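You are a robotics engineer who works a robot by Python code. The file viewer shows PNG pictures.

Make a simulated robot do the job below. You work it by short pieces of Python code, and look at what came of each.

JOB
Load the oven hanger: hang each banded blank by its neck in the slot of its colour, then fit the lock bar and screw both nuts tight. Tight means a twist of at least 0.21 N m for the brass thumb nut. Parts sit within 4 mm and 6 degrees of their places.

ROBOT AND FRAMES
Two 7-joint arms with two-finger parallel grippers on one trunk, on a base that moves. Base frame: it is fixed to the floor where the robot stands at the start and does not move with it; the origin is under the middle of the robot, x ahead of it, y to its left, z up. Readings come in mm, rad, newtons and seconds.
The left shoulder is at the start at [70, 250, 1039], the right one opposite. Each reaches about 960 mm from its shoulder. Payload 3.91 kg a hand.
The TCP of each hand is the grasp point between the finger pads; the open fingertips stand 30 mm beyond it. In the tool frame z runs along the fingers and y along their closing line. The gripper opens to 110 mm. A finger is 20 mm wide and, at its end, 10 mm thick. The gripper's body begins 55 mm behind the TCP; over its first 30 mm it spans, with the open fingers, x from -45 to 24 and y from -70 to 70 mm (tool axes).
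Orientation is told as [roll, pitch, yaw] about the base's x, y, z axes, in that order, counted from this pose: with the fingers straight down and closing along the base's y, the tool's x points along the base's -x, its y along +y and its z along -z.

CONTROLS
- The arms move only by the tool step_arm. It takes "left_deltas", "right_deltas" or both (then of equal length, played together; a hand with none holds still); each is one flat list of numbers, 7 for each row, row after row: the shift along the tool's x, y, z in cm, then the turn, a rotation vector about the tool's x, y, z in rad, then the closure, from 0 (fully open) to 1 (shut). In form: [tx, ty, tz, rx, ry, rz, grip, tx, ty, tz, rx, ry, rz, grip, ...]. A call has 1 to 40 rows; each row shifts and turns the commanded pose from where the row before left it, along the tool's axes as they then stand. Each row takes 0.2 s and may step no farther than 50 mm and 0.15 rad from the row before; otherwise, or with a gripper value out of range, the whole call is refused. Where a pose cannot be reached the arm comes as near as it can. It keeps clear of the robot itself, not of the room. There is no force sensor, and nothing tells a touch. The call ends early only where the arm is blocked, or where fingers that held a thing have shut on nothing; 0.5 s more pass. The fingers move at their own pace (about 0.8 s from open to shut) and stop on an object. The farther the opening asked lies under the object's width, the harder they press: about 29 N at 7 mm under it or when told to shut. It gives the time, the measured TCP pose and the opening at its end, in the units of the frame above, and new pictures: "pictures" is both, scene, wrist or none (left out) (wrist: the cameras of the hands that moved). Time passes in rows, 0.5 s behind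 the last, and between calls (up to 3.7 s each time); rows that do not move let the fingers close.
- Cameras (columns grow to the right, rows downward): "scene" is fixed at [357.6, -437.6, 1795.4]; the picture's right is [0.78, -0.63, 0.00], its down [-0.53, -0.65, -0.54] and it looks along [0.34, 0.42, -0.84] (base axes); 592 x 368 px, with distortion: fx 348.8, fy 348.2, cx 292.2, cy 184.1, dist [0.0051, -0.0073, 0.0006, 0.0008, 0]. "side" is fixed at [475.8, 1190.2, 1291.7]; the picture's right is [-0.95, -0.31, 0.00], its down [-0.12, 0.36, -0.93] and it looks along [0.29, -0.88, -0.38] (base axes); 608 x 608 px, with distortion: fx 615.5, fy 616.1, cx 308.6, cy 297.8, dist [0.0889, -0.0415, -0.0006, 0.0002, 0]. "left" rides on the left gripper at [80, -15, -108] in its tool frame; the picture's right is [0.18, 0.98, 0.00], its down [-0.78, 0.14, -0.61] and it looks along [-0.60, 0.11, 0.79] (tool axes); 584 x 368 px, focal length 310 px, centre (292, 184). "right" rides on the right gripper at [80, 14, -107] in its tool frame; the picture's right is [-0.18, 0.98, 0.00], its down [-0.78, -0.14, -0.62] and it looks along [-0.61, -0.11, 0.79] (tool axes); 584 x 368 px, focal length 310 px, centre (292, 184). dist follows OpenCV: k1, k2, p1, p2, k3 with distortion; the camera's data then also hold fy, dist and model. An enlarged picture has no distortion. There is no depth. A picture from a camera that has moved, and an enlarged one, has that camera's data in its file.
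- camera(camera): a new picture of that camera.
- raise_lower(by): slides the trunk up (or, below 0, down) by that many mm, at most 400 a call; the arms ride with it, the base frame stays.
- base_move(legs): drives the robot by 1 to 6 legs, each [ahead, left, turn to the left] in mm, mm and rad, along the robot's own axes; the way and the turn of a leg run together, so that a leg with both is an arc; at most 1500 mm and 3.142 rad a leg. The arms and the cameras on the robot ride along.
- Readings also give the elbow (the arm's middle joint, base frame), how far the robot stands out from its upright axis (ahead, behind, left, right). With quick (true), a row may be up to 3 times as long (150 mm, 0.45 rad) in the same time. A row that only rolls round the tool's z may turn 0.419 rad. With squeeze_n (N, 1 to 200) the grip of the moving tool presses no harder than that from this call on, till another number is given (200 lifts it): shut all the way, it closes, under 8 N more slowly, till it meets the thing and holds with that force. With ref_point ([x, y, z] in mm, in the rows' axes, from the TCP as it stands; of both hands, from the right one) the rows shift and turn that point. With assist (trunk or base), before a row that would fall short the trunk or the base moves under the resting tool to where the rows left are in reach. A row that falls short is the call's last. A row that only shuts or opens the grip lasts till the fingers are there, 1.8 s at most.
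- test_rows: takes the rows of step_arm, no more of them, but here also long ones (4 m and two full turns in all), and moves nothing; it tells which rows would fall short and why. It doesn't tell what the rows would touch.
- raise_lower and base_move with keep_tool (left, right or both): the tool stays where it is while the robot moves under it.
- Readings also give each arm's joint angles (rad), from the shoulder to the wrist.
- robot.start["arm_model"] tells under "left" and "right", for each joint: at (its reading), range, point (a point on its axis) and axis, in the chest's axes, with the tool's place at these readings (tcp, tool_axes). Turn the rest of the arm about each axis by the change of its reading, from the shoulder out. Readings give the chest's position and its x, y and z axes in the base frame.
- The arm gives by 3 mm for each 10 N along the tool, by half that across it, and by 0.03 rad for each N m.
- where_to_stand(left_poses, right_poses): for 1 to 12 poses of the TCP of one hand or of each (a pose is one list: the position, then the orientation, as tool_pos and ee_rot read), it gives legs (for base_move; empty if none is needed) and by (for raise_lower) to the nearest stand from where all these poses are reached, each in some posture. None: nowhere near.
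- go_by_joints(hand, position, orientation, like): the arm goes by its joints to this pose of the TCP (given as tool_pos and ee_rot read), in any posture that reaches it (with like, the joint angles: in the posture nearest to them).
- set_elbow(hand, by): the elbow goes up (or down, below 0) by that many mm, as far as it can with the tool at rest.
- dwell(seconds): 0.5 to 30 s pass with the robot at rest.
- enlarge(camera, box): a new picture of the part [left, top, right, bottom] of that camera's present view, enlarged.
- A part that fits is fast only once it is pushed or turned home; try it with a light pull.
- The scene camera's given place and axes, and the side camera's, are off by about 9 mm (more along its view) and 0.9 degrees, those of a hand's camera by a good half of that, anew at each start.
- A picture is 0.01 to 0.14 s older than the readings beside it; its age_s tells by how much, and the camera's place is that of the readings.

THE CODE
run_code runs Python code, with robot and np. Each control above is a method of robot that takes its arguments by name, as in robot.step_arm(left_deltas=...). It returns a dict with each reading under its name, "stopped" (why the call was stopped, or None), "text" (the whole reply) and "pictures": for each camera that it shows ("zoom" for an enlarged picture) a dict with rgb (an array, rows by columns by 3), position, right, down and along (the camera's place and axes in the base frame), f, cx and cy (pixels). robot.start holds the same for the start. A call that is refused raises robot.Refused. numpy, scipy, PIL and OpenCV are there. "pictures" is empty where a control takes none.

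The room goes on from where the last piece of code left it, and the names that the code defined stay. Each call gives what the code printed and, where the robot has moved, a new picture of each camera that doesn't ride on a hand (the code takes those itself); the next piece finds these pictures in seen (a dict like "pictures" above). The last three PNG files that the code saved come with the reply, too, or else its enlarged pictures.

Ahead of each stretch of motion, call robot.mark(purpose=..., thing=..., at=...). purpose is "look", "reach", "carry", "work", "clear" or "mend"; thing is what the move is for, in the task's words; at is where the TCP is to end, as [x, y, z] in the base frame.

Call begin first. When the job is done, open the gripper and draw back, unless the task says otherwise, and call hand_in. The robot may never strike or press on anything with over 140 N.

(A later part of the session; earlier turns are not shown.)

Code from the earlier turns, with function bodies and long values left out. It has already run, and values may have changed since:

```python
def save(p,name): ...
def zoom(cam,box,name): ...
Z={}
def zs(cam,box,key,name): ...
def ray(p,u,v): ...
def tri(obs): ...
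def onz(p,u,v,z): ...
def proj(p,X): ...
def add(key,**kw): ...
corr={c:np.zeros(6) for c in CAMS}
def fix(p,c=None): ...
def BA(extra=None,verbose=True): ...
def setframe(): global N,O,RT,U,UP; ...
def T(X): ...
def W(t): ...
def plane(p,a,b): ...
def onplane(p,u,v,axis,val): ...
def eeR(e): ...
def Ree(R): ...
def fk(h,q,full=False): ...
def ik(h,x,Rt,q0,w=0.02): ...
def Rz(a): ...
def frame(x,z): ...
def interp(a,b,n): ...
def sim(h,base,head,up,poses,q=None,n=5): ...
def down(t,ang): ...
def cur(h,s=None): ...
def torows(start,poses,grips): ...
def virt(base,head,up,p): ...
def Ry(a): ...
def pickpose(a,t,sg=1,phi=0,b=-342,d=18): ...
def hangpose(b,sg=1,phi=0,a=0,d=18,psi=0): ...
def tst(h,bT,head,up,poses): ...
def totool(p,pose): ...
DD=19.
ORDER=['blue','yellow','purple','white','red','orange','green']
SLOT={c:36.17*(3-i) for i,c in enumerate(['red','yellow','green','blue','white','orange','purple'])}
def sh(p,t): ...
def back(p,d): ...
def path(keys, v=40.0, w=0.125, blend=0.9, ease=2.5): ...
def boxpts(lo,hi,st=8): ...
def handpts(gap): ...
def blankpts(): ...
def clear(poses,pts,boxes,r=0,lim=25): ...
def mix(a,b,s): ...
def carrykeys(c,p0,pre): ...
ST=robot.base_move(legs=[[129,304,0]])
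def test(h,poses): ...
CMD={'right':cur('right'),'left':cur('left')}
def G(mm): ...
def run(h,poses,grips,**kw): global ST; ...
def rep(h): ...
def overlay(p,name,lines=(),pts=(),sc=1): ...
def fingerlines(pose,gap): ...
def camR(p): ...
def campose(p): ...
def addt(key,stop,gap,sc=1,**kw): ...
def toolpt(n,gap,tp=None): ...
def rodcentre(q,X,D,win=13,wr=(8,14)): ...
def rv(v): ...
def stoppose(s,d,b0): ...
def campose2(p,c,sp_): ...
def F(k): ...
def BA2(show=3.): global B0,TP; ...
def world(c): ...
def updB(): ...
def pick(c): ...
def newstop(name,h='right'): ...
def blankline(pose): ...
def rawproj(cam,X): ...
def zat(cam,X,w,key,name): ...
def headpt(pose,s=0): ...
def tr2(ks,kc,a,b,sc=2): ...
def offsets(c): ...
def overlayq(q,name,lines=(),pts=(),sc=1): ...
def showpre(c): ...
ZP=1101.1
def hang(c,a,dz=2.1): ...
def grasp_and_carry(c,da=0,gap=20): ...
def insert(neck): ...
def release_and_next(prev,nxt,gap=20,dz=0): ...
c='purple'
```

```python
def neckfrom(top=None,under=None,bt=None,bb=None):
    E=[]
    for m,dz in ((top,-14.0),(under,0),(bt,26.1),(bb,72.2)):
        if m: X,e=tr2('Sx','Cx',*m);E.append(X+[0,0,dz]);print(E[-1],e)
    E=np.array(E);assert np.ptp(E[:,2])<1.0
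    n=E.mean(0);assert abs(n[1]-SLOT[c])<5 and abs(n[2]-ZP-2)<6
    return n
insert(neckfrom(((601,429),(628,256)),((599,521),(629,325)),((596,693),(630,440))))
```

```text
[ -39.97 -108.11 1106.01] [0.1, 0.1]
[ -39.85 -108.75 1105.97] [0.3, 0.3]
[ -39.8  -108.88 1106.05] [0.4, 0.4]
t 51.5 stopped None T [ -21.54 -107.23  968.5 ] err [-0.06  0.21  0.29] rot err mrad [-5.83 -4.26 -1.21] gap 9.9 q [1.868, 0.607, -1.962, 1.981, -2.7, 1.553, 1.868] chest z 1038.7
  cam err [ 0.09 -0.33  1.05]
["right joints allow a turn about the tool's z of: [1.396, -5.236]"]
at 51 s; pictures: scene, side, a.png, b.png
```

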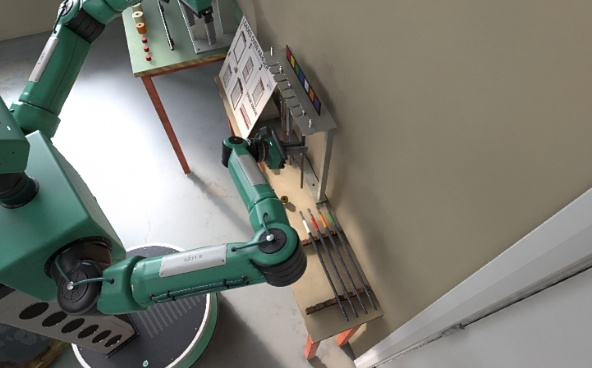

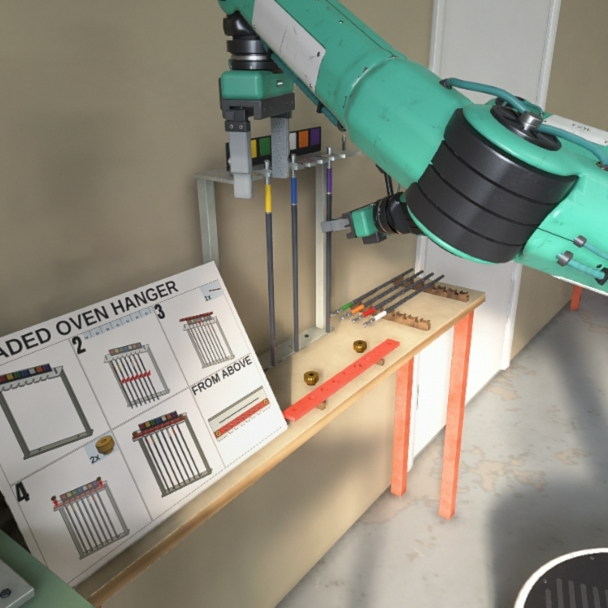

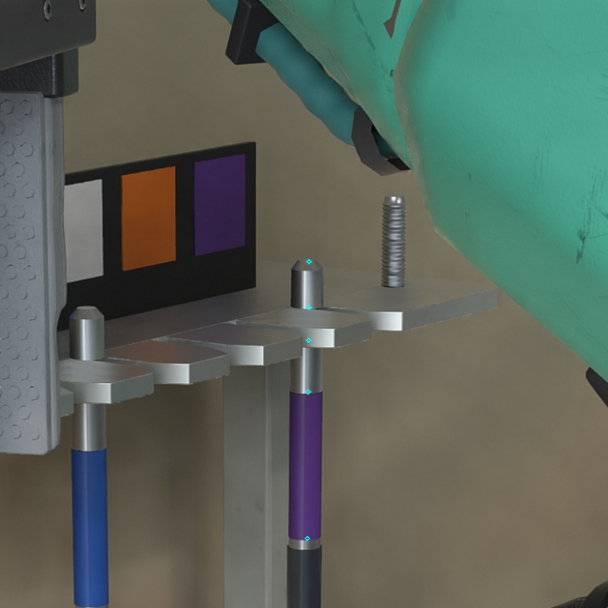

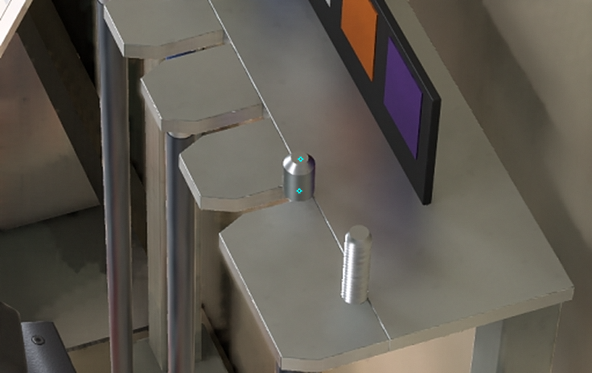

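```python
release_and_next('purple','white');c='white'
```

```text
23 {'purple': (3.4, 0), 'red': (10.0, 22)} every row is in reach
t 52.2 stopped None T [ -22.05 -107.3   968.6 ] err [-0.57  0.14  0.39] rot err mrad [-5.87 -2.26 -1.21] gap 19.8 q [1.868, 0.607, -1.962, 1.983, -2.698, 1.553, 1.868] chest z 1038.7
  cam err [-0.23 -0.33  1.25]
["right joints allow a turn about the tool's z of: [1.396, -5.236]"]
t 57.1 stopped None T [ -42.36 -326.98  766.1 ] err [ 0.41  1.72 -0.46] rot err mrad [ 0.48 -1.07  2.81] gap 19.8 q [1.834, 0.892, -2.173, 1.754, -1.738, 1.375, -0.34] chest z 1037.0
  cam err [-1.49  0.63  1.05]
["right joints allow a turn about the tool's z of: [3.316, -2.618]"]
white [[100.0, -0.7, 9.0], [120.0, -0.5, 10.0], [128.0, -0.7, 9.5], [135.0, -0.5, 8.8]]
red [[100.0, -0.6, 9.5], [120.0, -1.0, 10.3], [128.0, -0.8, 10.0], [135.0, -0.9, 10.0], [142.0, -0.8, 9.6]]
orange [[120.0, -1.1, 10.1], [128.0, -1.1, 9.8], [135.0, -0.9, 9.4], [142.0, -0.9, 9.1], [150.0, -0.8, 9.0], [170.0, -1.0, 8.6]]
at 57 s; pictures: scene, side, a.png, b.png, c.png
```

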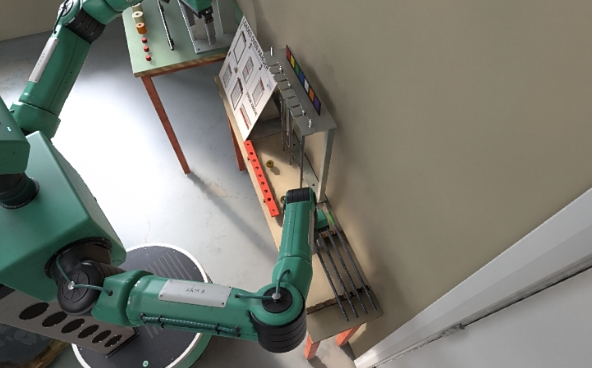

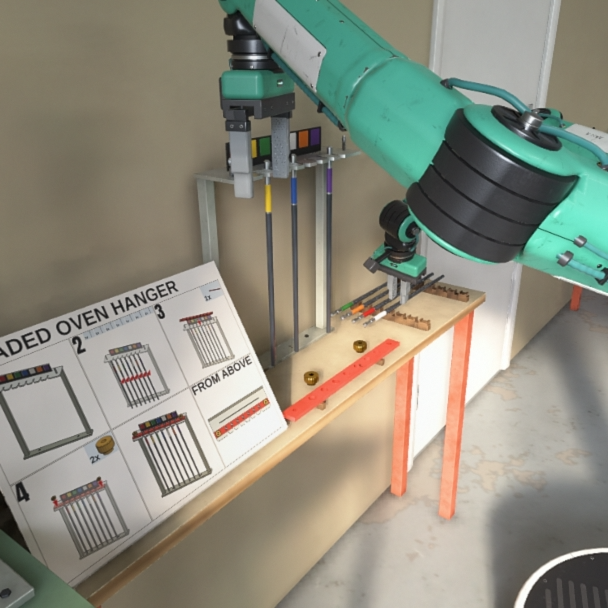

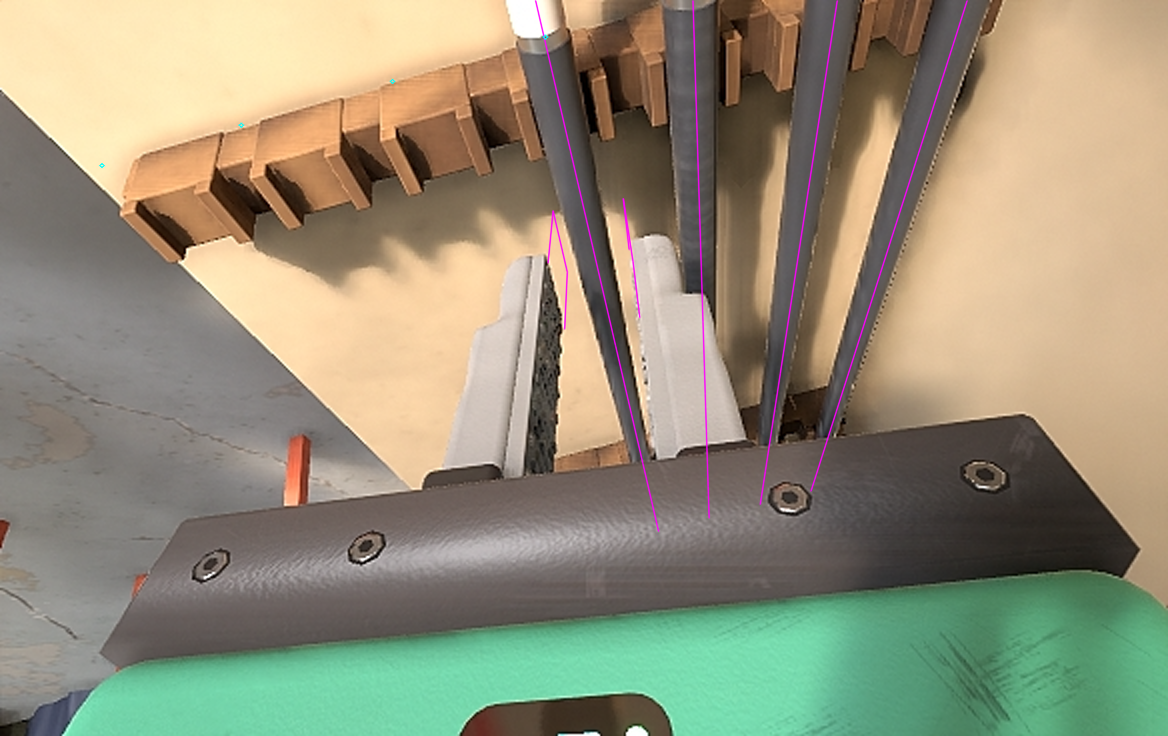

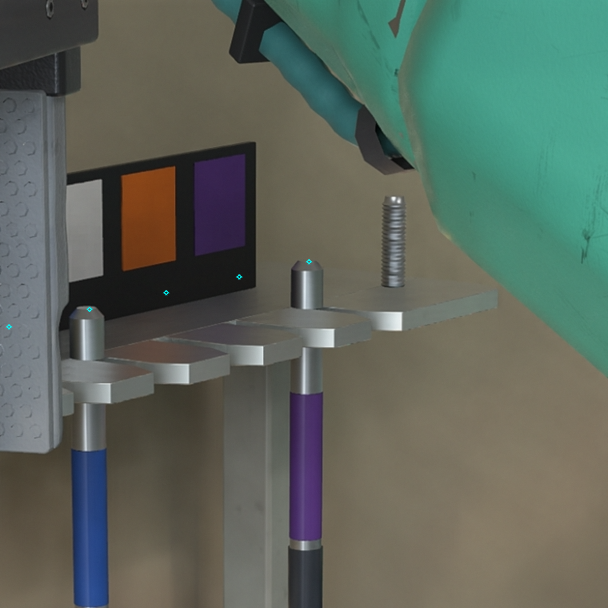

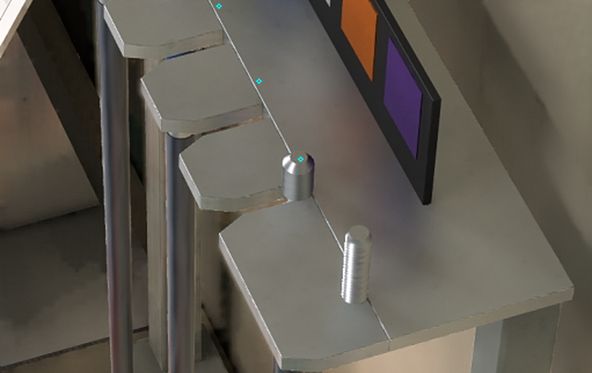

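```python
grasp_and_carry(c,-0.8)
```

```text
t 58.8 stopped None T [ -39.12 -335.49  743.2 ] err [0.87 0.6  0.37] rot err mrad [-1.39  1.88  0.93] gap 10.0 q [1.794, 0.894, -2.182, 1.728, -1.765, 1.339, -0.347] chest z 1037.0
  cam err [1.46 0.89 0.98]
["right joints allow a turn about the tool's z of: [3.316, -2.618]"]
23 {'table': (10.6, 0), 'red': (8.8, 0)} {'plate': (7.5, 19)} every row is in reach
t 64.3 stopped None T [-60.98 -34.81 973.1 ] err [ 1.17  0.56 -0.01] rot err mrad [-3.57  1.77  3.44] gap 10.0 q [1.892, 0.403, -1.958, 1.934, -2.597, 1.655, 1.951] chest z 1038.6
  cam err [-0.88 -0.94  0.74]
["right joints allow a turn about the tool's z of: [1.396, -5.411]"]
pred side [[619.0, 443.0], [618.0, 541.0], [618.0, 610.0], [618.0, 721.0], [617.0, 1034.0]]
pred scene [[600.0, 269.0], [603.0, 334.0], [605.0, 379.0], [608.0, 450.0], [615.0, 645.0]]
at 64 s; pictures: scene, side, a.png, b.png
```

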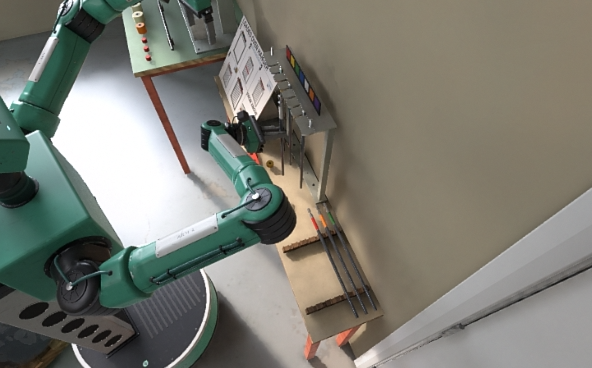

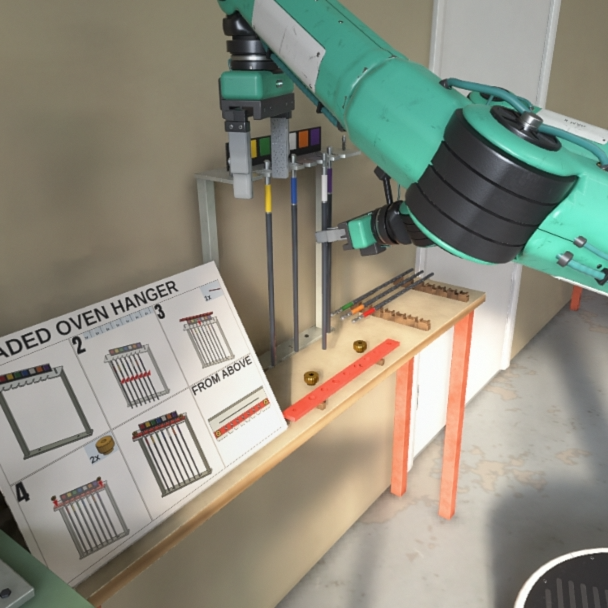

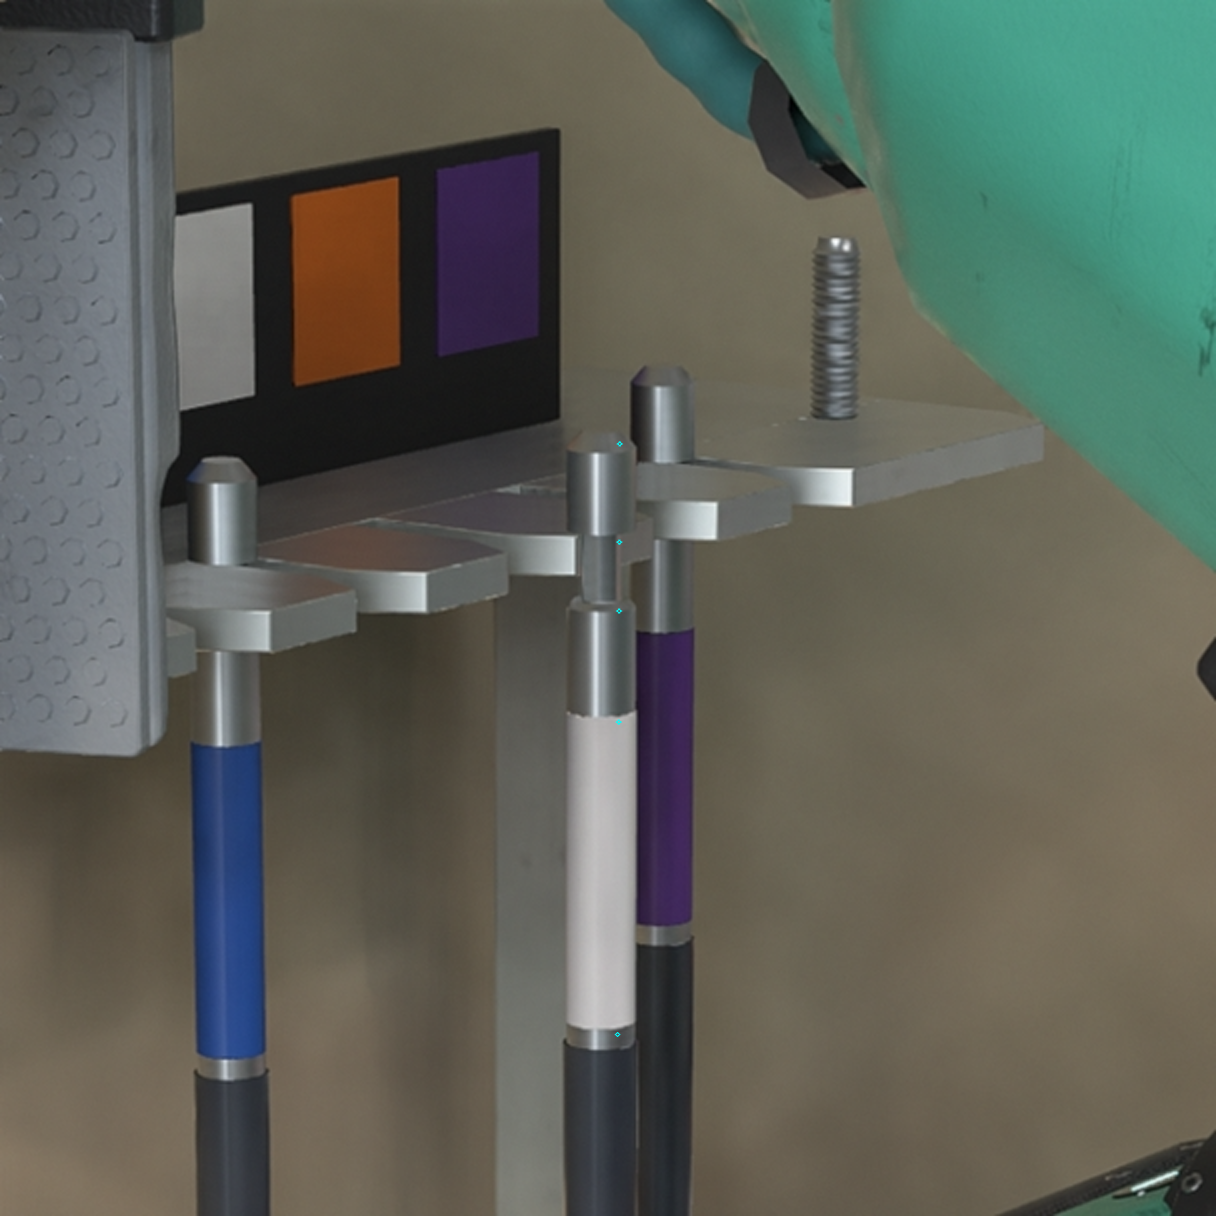

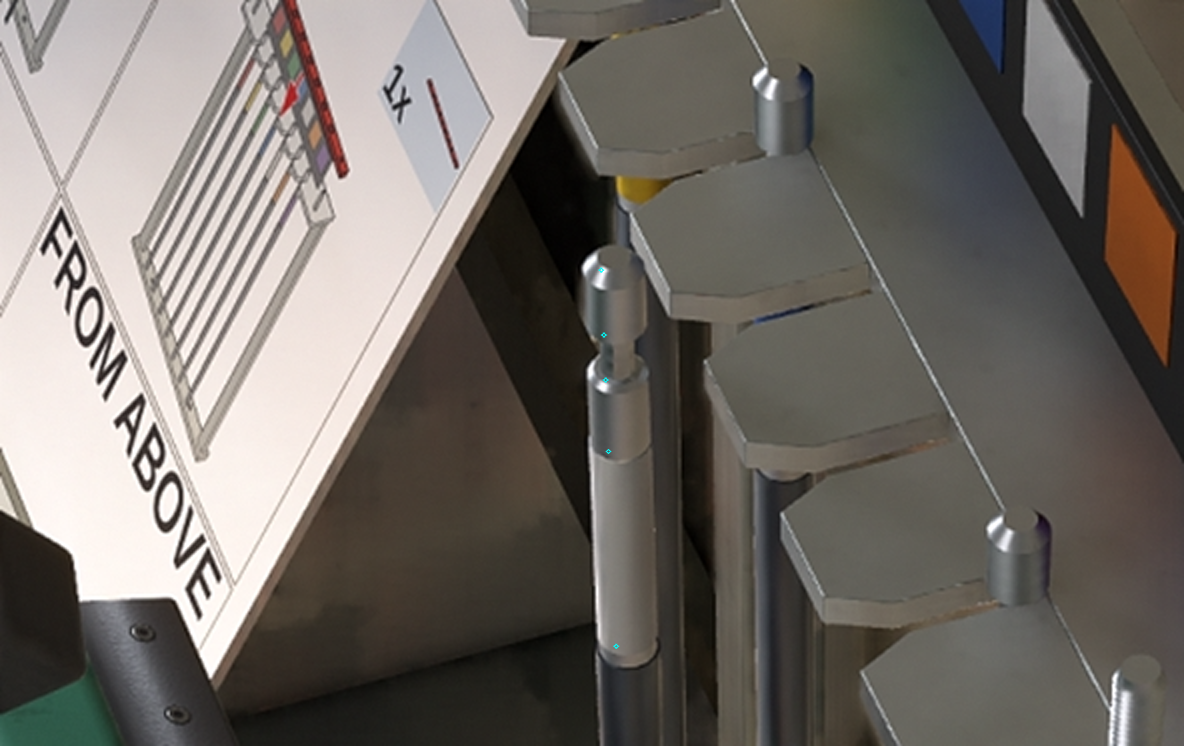

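```python
print('blue',tr2('Sx','Cx',(221,460),(781,70)),'purple',tr2('Sx','Cx',(662,369),(1020,519)))
insert(neckfrom(((600,436),(612,257)),((601,531),(616,326)),((601,711),(621,444))))
```

```text
blue (array([   0.22,    0.53, 1115.19]), [0.4, 0.4]) purple (array([  -0.05, -107.65, 1114.83]), [0.1, 0.1])
[ -41.54  -34.26 1104.03] [0.1, 0.1]
[ -41.41  -35.11 1104.2 ] [0.3, 0.3]
[ -41.36  -35.36 1104.22] [0.4, 0.4]
t 66.2 stopped None T [-22.21 -37.47 969.8 ] err [-2.3  -1.05 -0.26] rot err mrad [-4.74  0.74  7.62] gap 10.0 q [1.873, 0.424, -1.965, 1.838, -2.627, 1.559, 1.902] chest z 1038.6
  cam err [-1.23 -2.11  0.59]
["right joints allow a turn about the tool's z of: [1.396, -5.236]"]
at 66 s; pictures: scene, side, a.png, b.png
```

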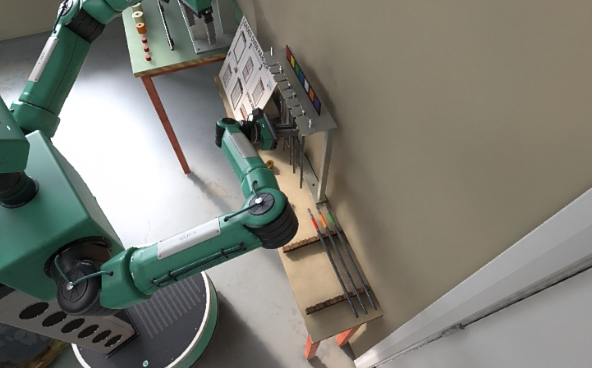

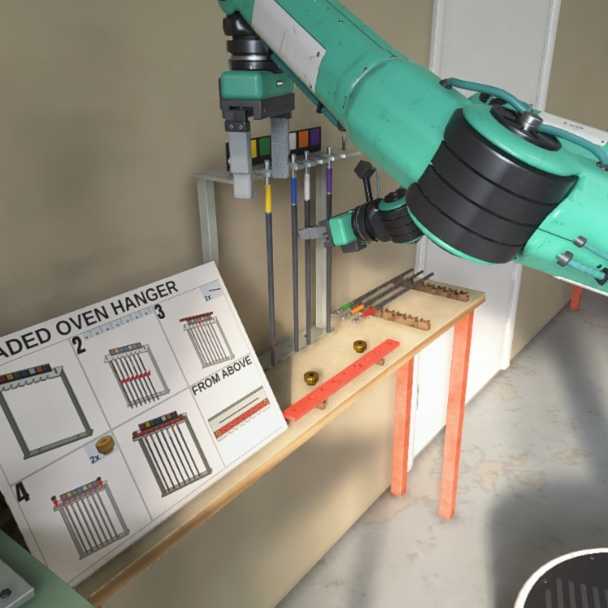

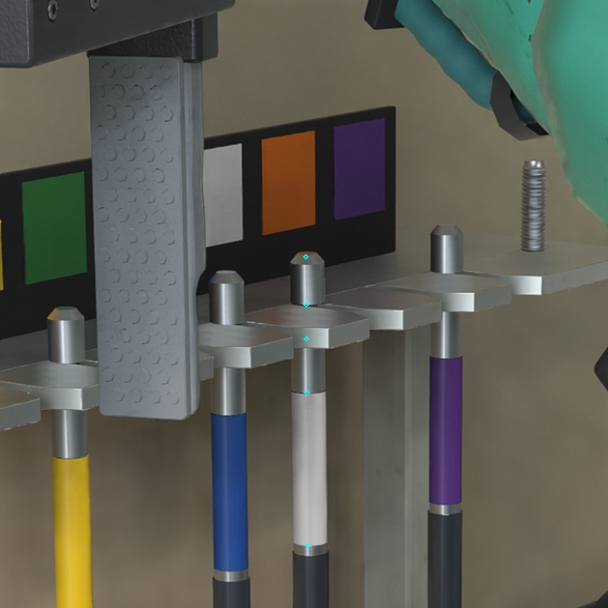

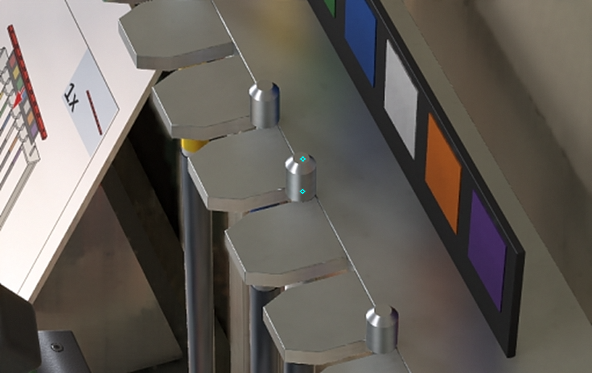

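```python
def release_and_next(prev,nxt,gap=20,d=None):
    s=sh(CMD['right'],d or [0,0,0]);p0=pick(nxt);ts=T(s[0]);k3=back(p0,80);t3=T(k3[0])
    k1=sh(s,[-45,0,0])
    k2=(W([min(-105,t3[0]),(ts[1]+t3[1])/2,915]),mix(s,p0,.5))
    P=path([s,(*k1,25.),k2,k3,(*back(p0,25),25.)])
    cl=clear(P,handpts(gap),world(nxt));tx=test('right',P);print(len(P),cl,tx)
    assert tx.startswith('every') and all(v[0]>2 for v in cl.values())
    robot.mark(purpose='clear',thing=prev+' banded blank',at=k1[0].tolist())
    run('right',*(([s,s,s],[1.,1.,G(gap)]) if d else ([s],G(gap))))
    robot.mark(purpose='reach',thing=nxt+' banded blank',at=p0[0].tolist())
    run('right',P,G(gap))
    showpre(nxt)
    X=W([0,SLOT[prev],ZP]);hp=[W([0,SLOT[d],ZP+14]) for d in ORDER]
    zat('side',X,100,'Sy','b.png');overlay(Z['Sy'],'b.png',[],hp,1)
    zat('scene',X,70,'Cy','c.png');overlay(Z['Cy'],'c.png',[],hp,1)
release_and_next('white','red',d=[1,0.5,-.7]);c='red'
```

```text
23 {'blue': (10.4, 0), 'white': (4.3, 1), 'orange': (10.2, 22)} every row is in reach
t 67.1 stopped None T [-20.32 -37.46 970.  ] err [-1.4  -1.53  0.64] rot err mrad [-4.19  3.77 -0.46] gap 19.8 q [1.871, 0.421, -1.965, 1.833, -2.627, 1.557, 1.902] chest z 1038.7
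  cam err [-0.78 -1.59  1.39]
["right joints allow a turn about the tool's z of: [1.396, -5.236]"]
t 72.3 stopped None T [ -11.08 -330.94  767.8 ] err [ 1.64 -2.24  1.24] rot err mrad [-1.57 -1.94 -1.9 ] gap 19.8 q [1.794, 0.869, -2.129, 1.642, -1.731, 1.377, -0.419] chest z 1039.2
  cam err [ 2.72 -0.94  2.05]
["right joints allow a turn about the tool's z of: [3.491, -2.443]"]
red [[100.0, -3.6, 9.0], [120.0, -3.4, 9.5], [128.0, -3.3, 9.1], [135.0, -3.1, 8.5]]
orange [[100.0, -4.0, 9.7], [120.0, -4.1, 9.8], [128.0, -4.0, 9.5], [135.0, -4.0, 9.3], [142.0, -3.9, 9.0]]
green [[120.0, -4.3, 9.7], [128.0, -4.1, 9.0], [135.0, -4.1, 8.7], [142.0, -3.9, 8.8], [150.0, -3.9, 8.6], [170.0, -3.9, 8.4]]
at 72 s; pictures: scene, side, a.png, b.png, c.png
```

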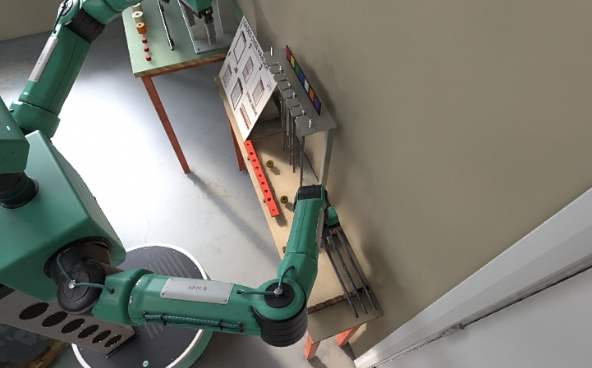

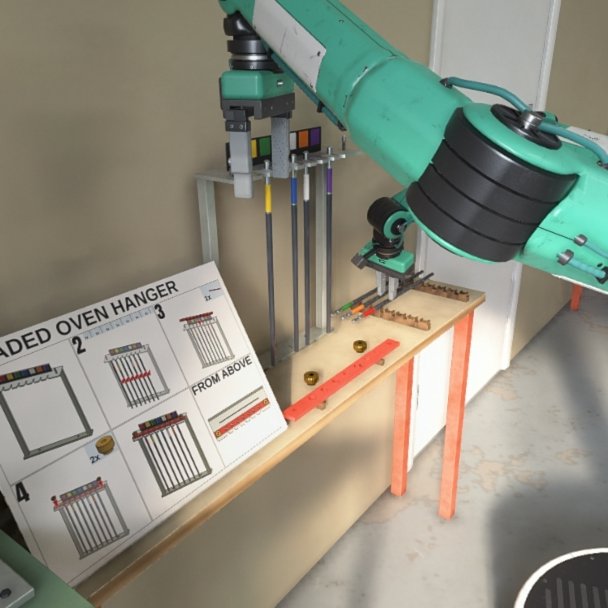

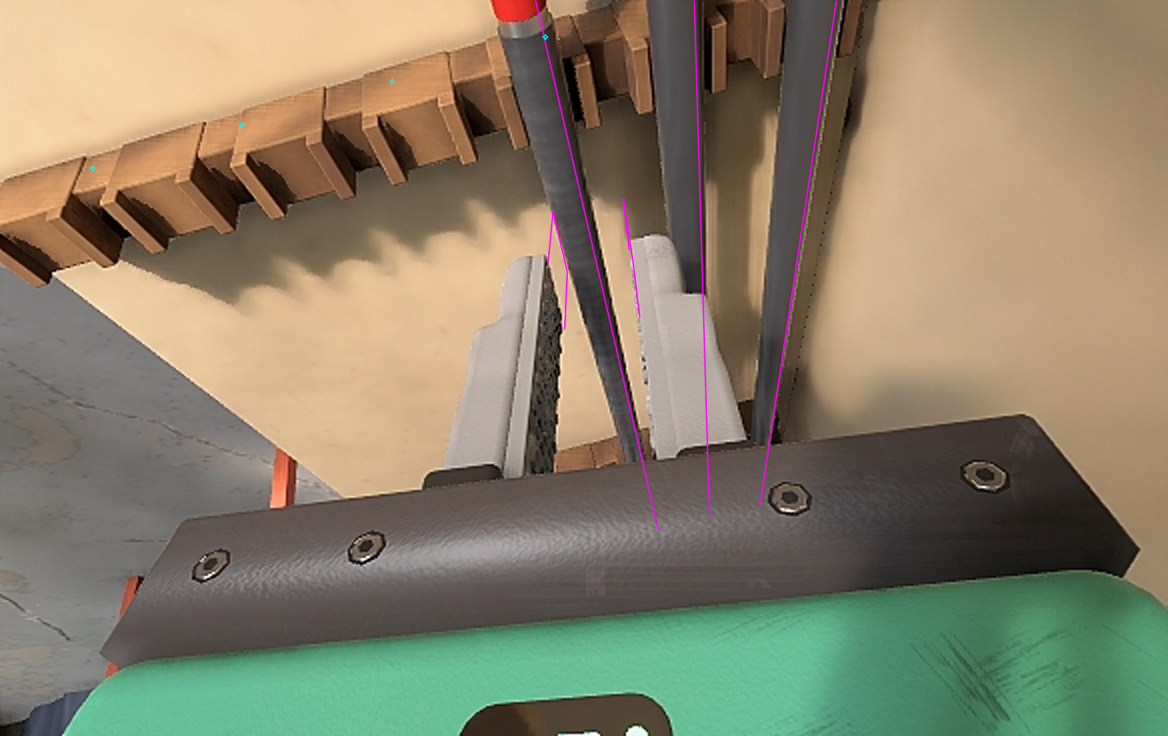

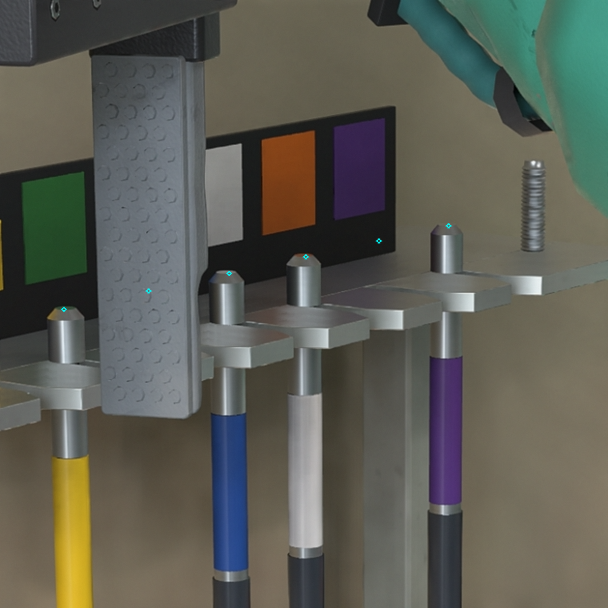

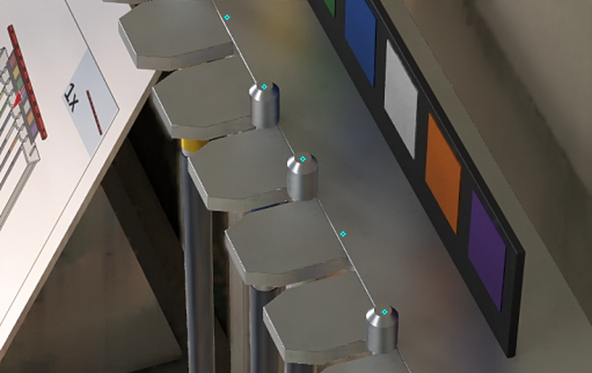

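```python
grasp_and_carry(c,-3.0)
```

```text
t 73.8 stopped None T [ -10.89 -337.64  744.4 ] err [ 1.22 -1.56  1.9 ] rot err mrad [-1.57 -1.94 -1.9 ] gap 10.0 q [1.756, 0.874, -2.138, 1.632, -1.759, 1.339, -0.412] chest z 1039.2
  cam err [ 1.74 -0.77  2.61]
["right joints allow a turn about the tool's z of: [3.491, -2.443]"]
23 {'table': (10.2, 0), 'orange': (11.2, 0)} {'plate': (7.5, 19)} every row is in reach
t 78.9 stopped None T [-61.36 107.15 971.7 ] err [ 0.79 -2.16 -1.41] rot err mrad [-3.23 -2.22  1.39] gap 10.0 q [1.847, 0.059, -1.929, 1.543, -2.515, 1.614, 1.918] chest z 1037.5
  cam err [ 0.26 -4.1  -0.66]
["right joints allow a turn about the tool's z of: [1.396, -3.665]"]
pred side [[609.0, 423.0], [613.0, 531.0], [615.0, 607.0], [618.0, 729.0], [628.0, 1071.0]]
pred scene [[595.0, 272.0], [600.0, 339.0], [604.0, 385.0], [610.0, 459.0], [627.0, 660.0]]
at 79 s; pictures: scene, side, a.png, b.png
```

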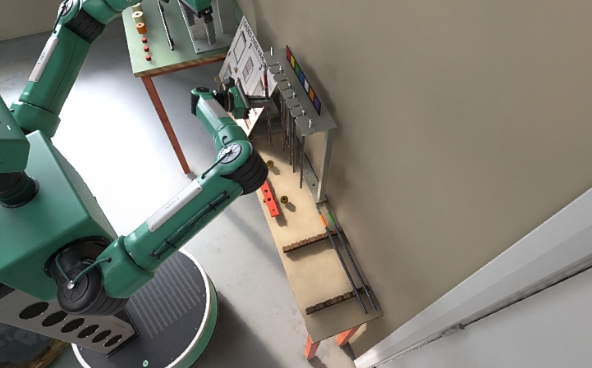

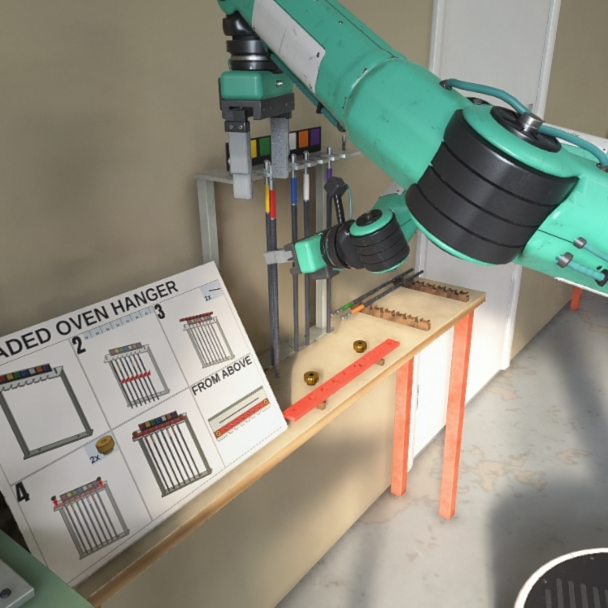

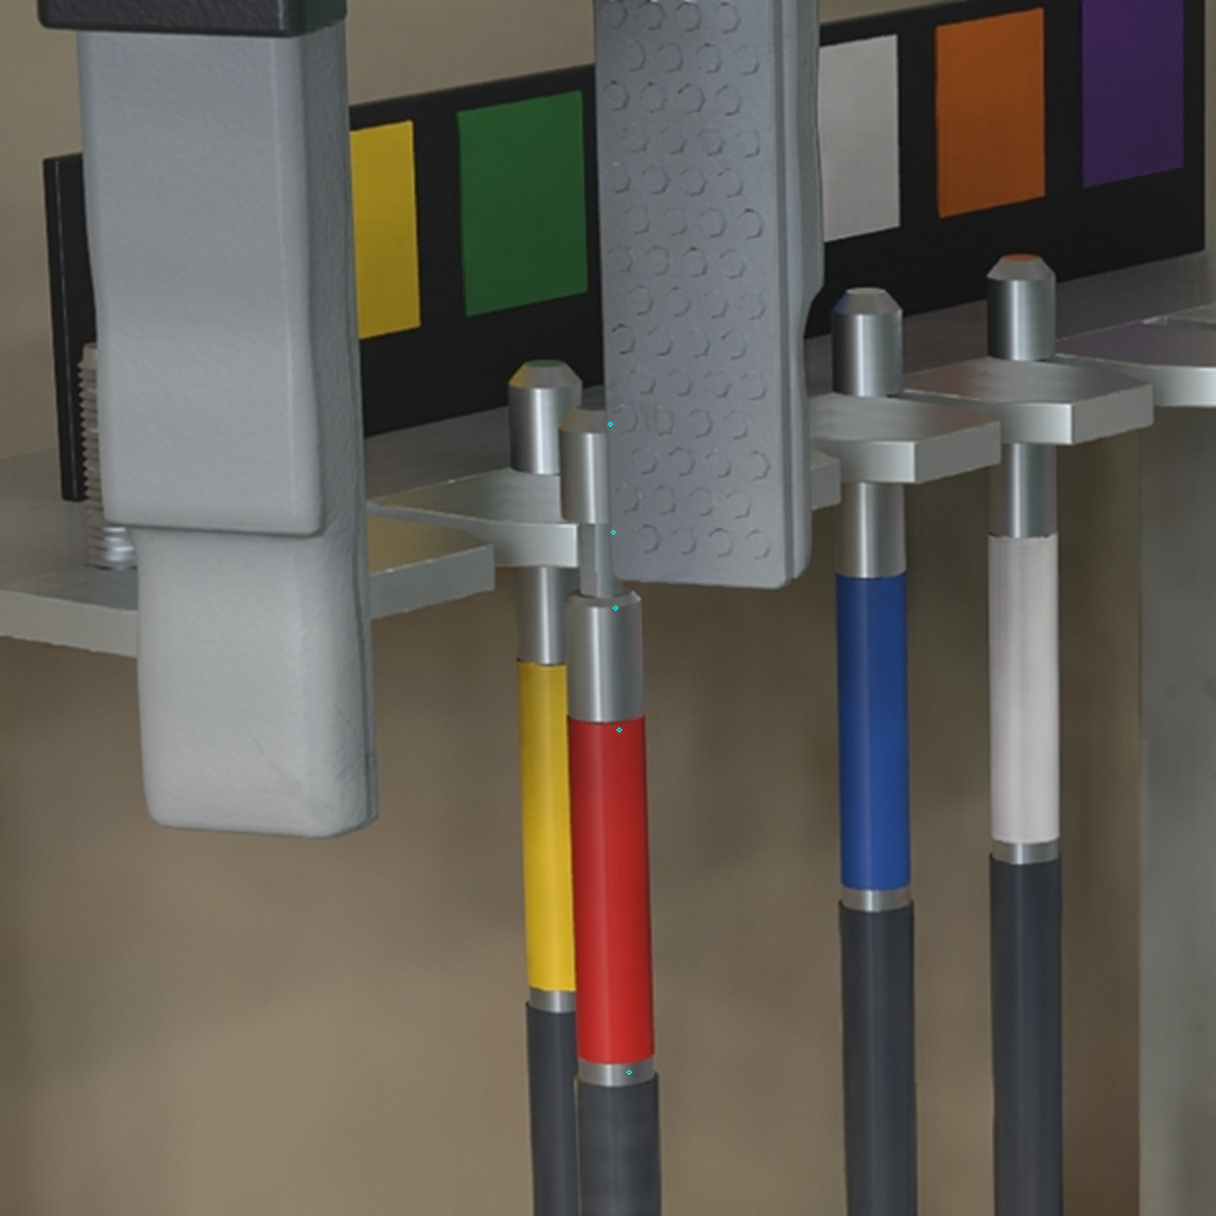

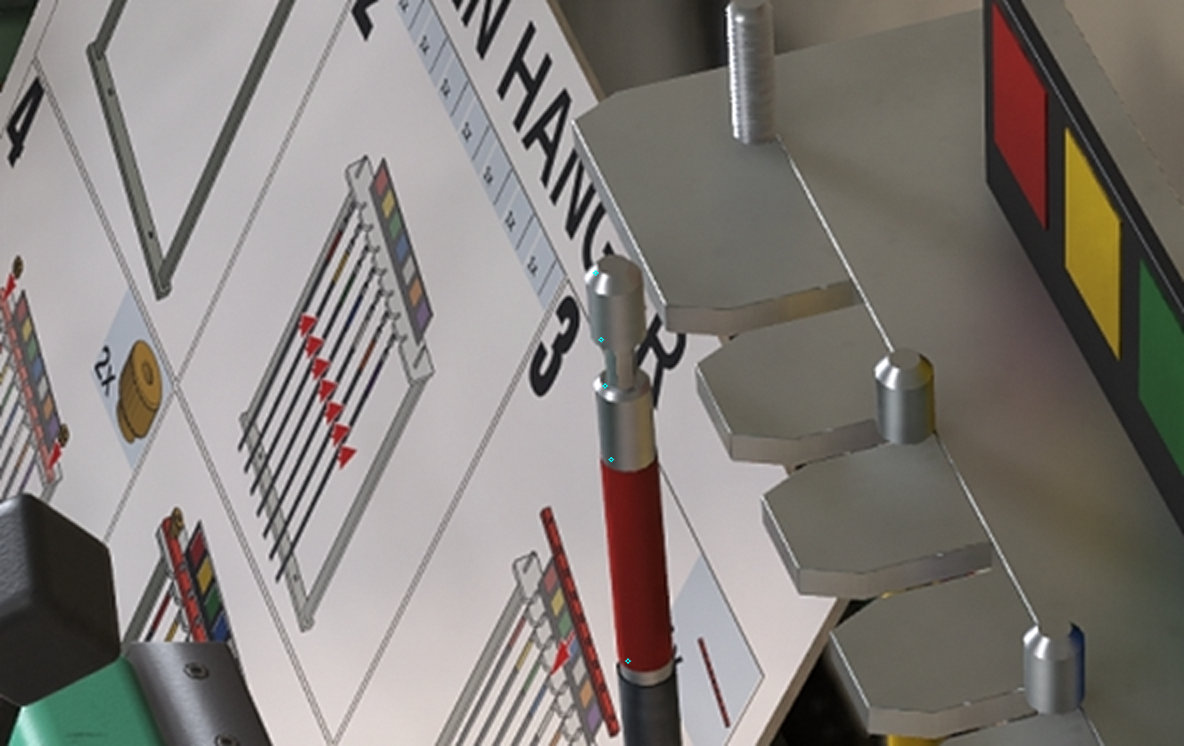

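```python
print('yellow',tr2('Sx','Cx',(544,364),(903,359)))
def insert(neck):
    s=CMD['right'];d=np.array([1.2,SLOT[c]+.5,ZP+1.8])-np.array(neck)
    k1=sh(s,[8,d[1],d[2]]);k2=sh(s,d);k3=sh(k2,[0,0,-2.1])
    run('right',path([s,(*k1,7.),(*k2,9.)],ease=1.0)+[k3],1.)
    X=W([0,SLOT[c],ZP]);hp=[X+UP*(14-s) for s in (0,14,24,40,86.3)]
    zat('side',X,100,'Sy','a.png');overlay(Z['Sy'],'a.png',[],hp,1)
    zat('scene',X,70,'Cy','b.png');overlay(Z['Cy'],'b.png',[],hp[:2],1)
insert(neckfrom(((596,412),(613,266)),((599,518),(620,335)),((606,716),(629,457)),((616,1058),(645,658))))
```

```text
yellow (array([  -0.65,   72.14, 1115.12]), [0.2, 0.2])
[ -40.9   108.37 1104.2 ] [0.0, 0.0]
[ -40.66  107.91 1104.22] [0.2, 0.2]
[ -40.79  107.74 1104.16] [0.2, 0.2]
[ -40.8   107.84 1103.98] [0.2, 0.2]
t 80.6 stopped None T [-21.77 110.37 969.4 ] err [-1.61  0.02 -0.38] rot err mrad [ 1.18 -1.2   2.73] gap 10.0 q [1.824, 0.065, -1.936, 1.436, -2.538, 1.522, 1.871] chest z 1037.5
  cam err [-1.06 -1.97  0.68]
["right joints allow a turn about the tool's z of: [1.396, -5.236]"]
at 81 s; pictures: scene, side, a.png, b.png
```

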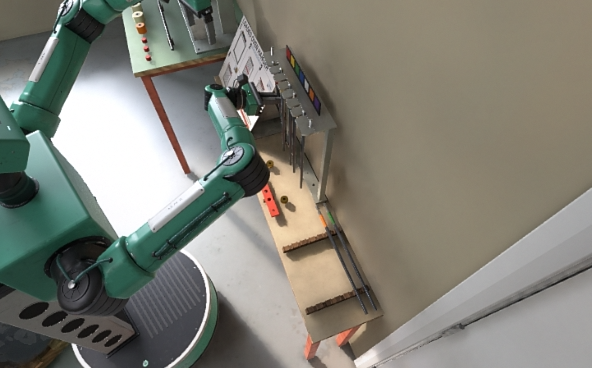

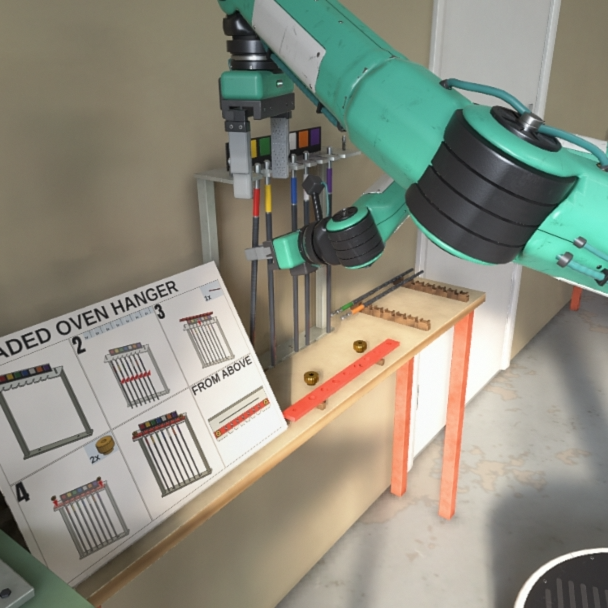

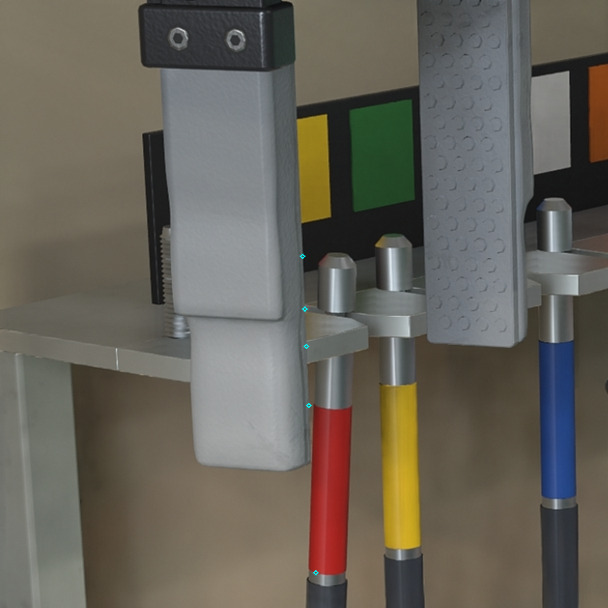

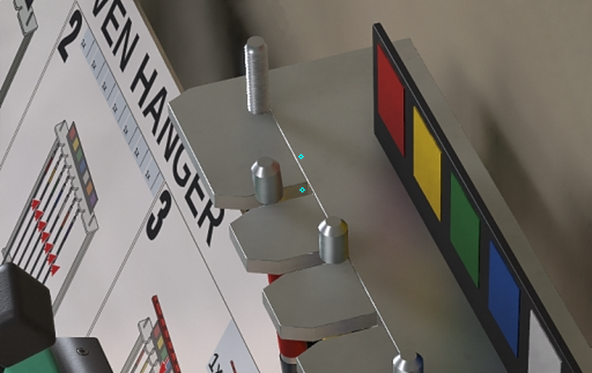

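```python
print('top',tr2('Sy','Cy',(338,257),(266,163),1))
X=W([-10,SLOT[c],ZP])
zat('scene',X,30,'Cx','a.png')
zat('side',W([0,SLOT[c],930]),220,'Sx','b.png');overlay(Z['Sx'],'b.png',[blankline(CMD['right'])],[],2)
p=ST['pictures']['right'];q=dict(p);o,R=campose2(p,corr['right'],CMD['right']);q['position']=o;q['right'],q['down'],q['along']=R.T
overlayq(q,'c.png',[blankline(CMD['right'])]+[[W([0,SLOT[d],z]) for z in (1100,1000,900,730)] for d in ('yellow','blue','white')],[],2)
```

```text
top (array([ -12.67,  108.25, 1115.94]), [0.1, 0.1])
at 81 s; pictures: a.png, b.png, c.png
```

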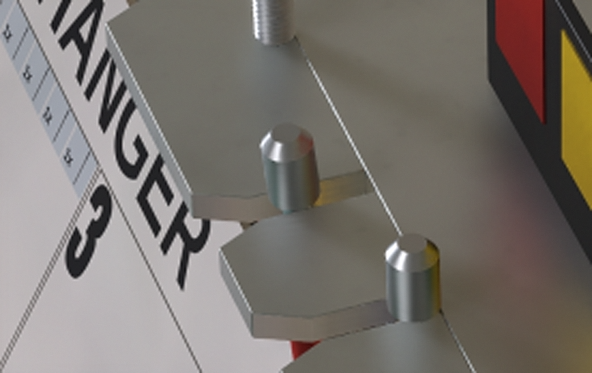

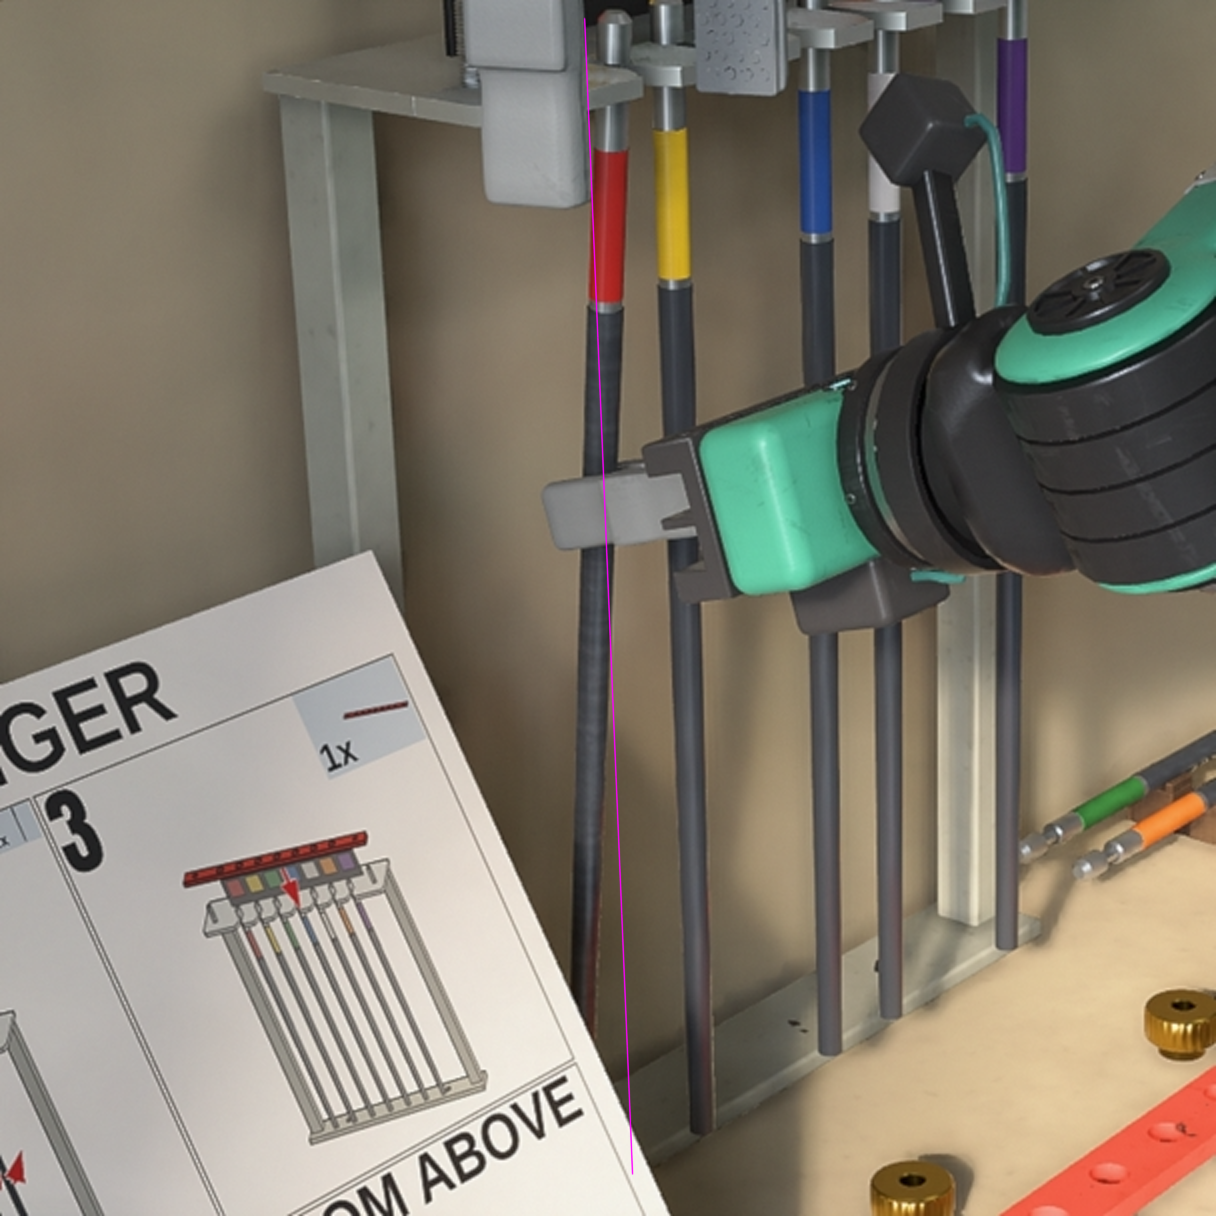

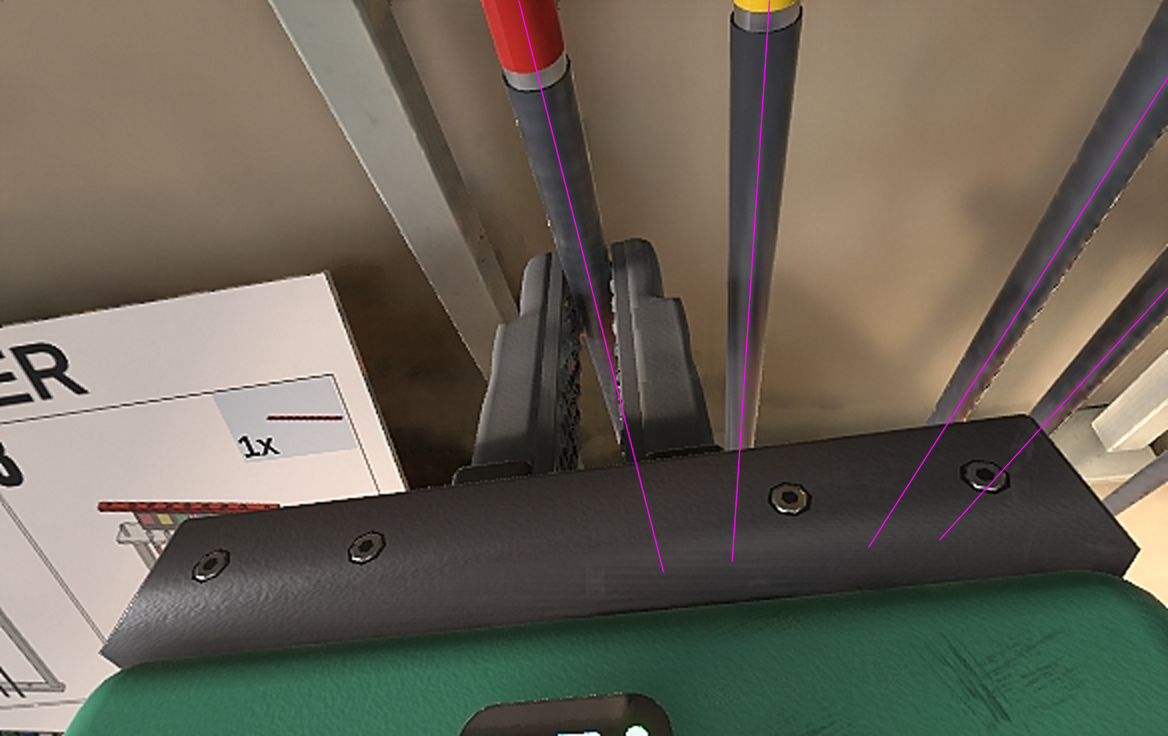

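```python
def rotabout(p,centre,axis,ang):
    Q=rv(axis*ang);return centre+Q@(p[0]-centre),Q@p[1]
robot.mark(purpose='mend',thing='red banded blank',at=CMD['right'][0].tolist())
s=sh(CMD['right'],[0,-1.4,0.8]);g=s[0]+s[1][:,2]*(DD+2.5)
P=[s]+[rotabout(s,g,U,0.093*f) for f in (.15,.45,.78,1)]
run('right',P,1.)
X=W([0,SLOT[c],ZP]);hp=[X+UP*(14-s) for s in (0,14,24,40,86.3,250)]
zat('side',X-UP*80,180,'Sy','a.png');overlay(Z['Sy'],'a.png',[],hp,2)
zat('scene',X,50,'Cy','b.png');overlay(Z['Cy'],'b.png',[],hp[:2],1)
```

```text
t 82.0 stopped None T [-19.48 108.62 973.2 ] err [ 0.01 -0.33  0.74] rot err mrad [ 1.14 -7.2   3.68] gap 10.0 q [1.826, 0.077, -1.892, 1.419, -2.457, 1.501, 1.813] chest z 1037.5
  cam err [-1.01 -1.2   1.17]
["right joints allow a turn about the tool's z of: [1.396, -5.061]"]
at 82 s; pictures: scene, side, a.png, b.png
```

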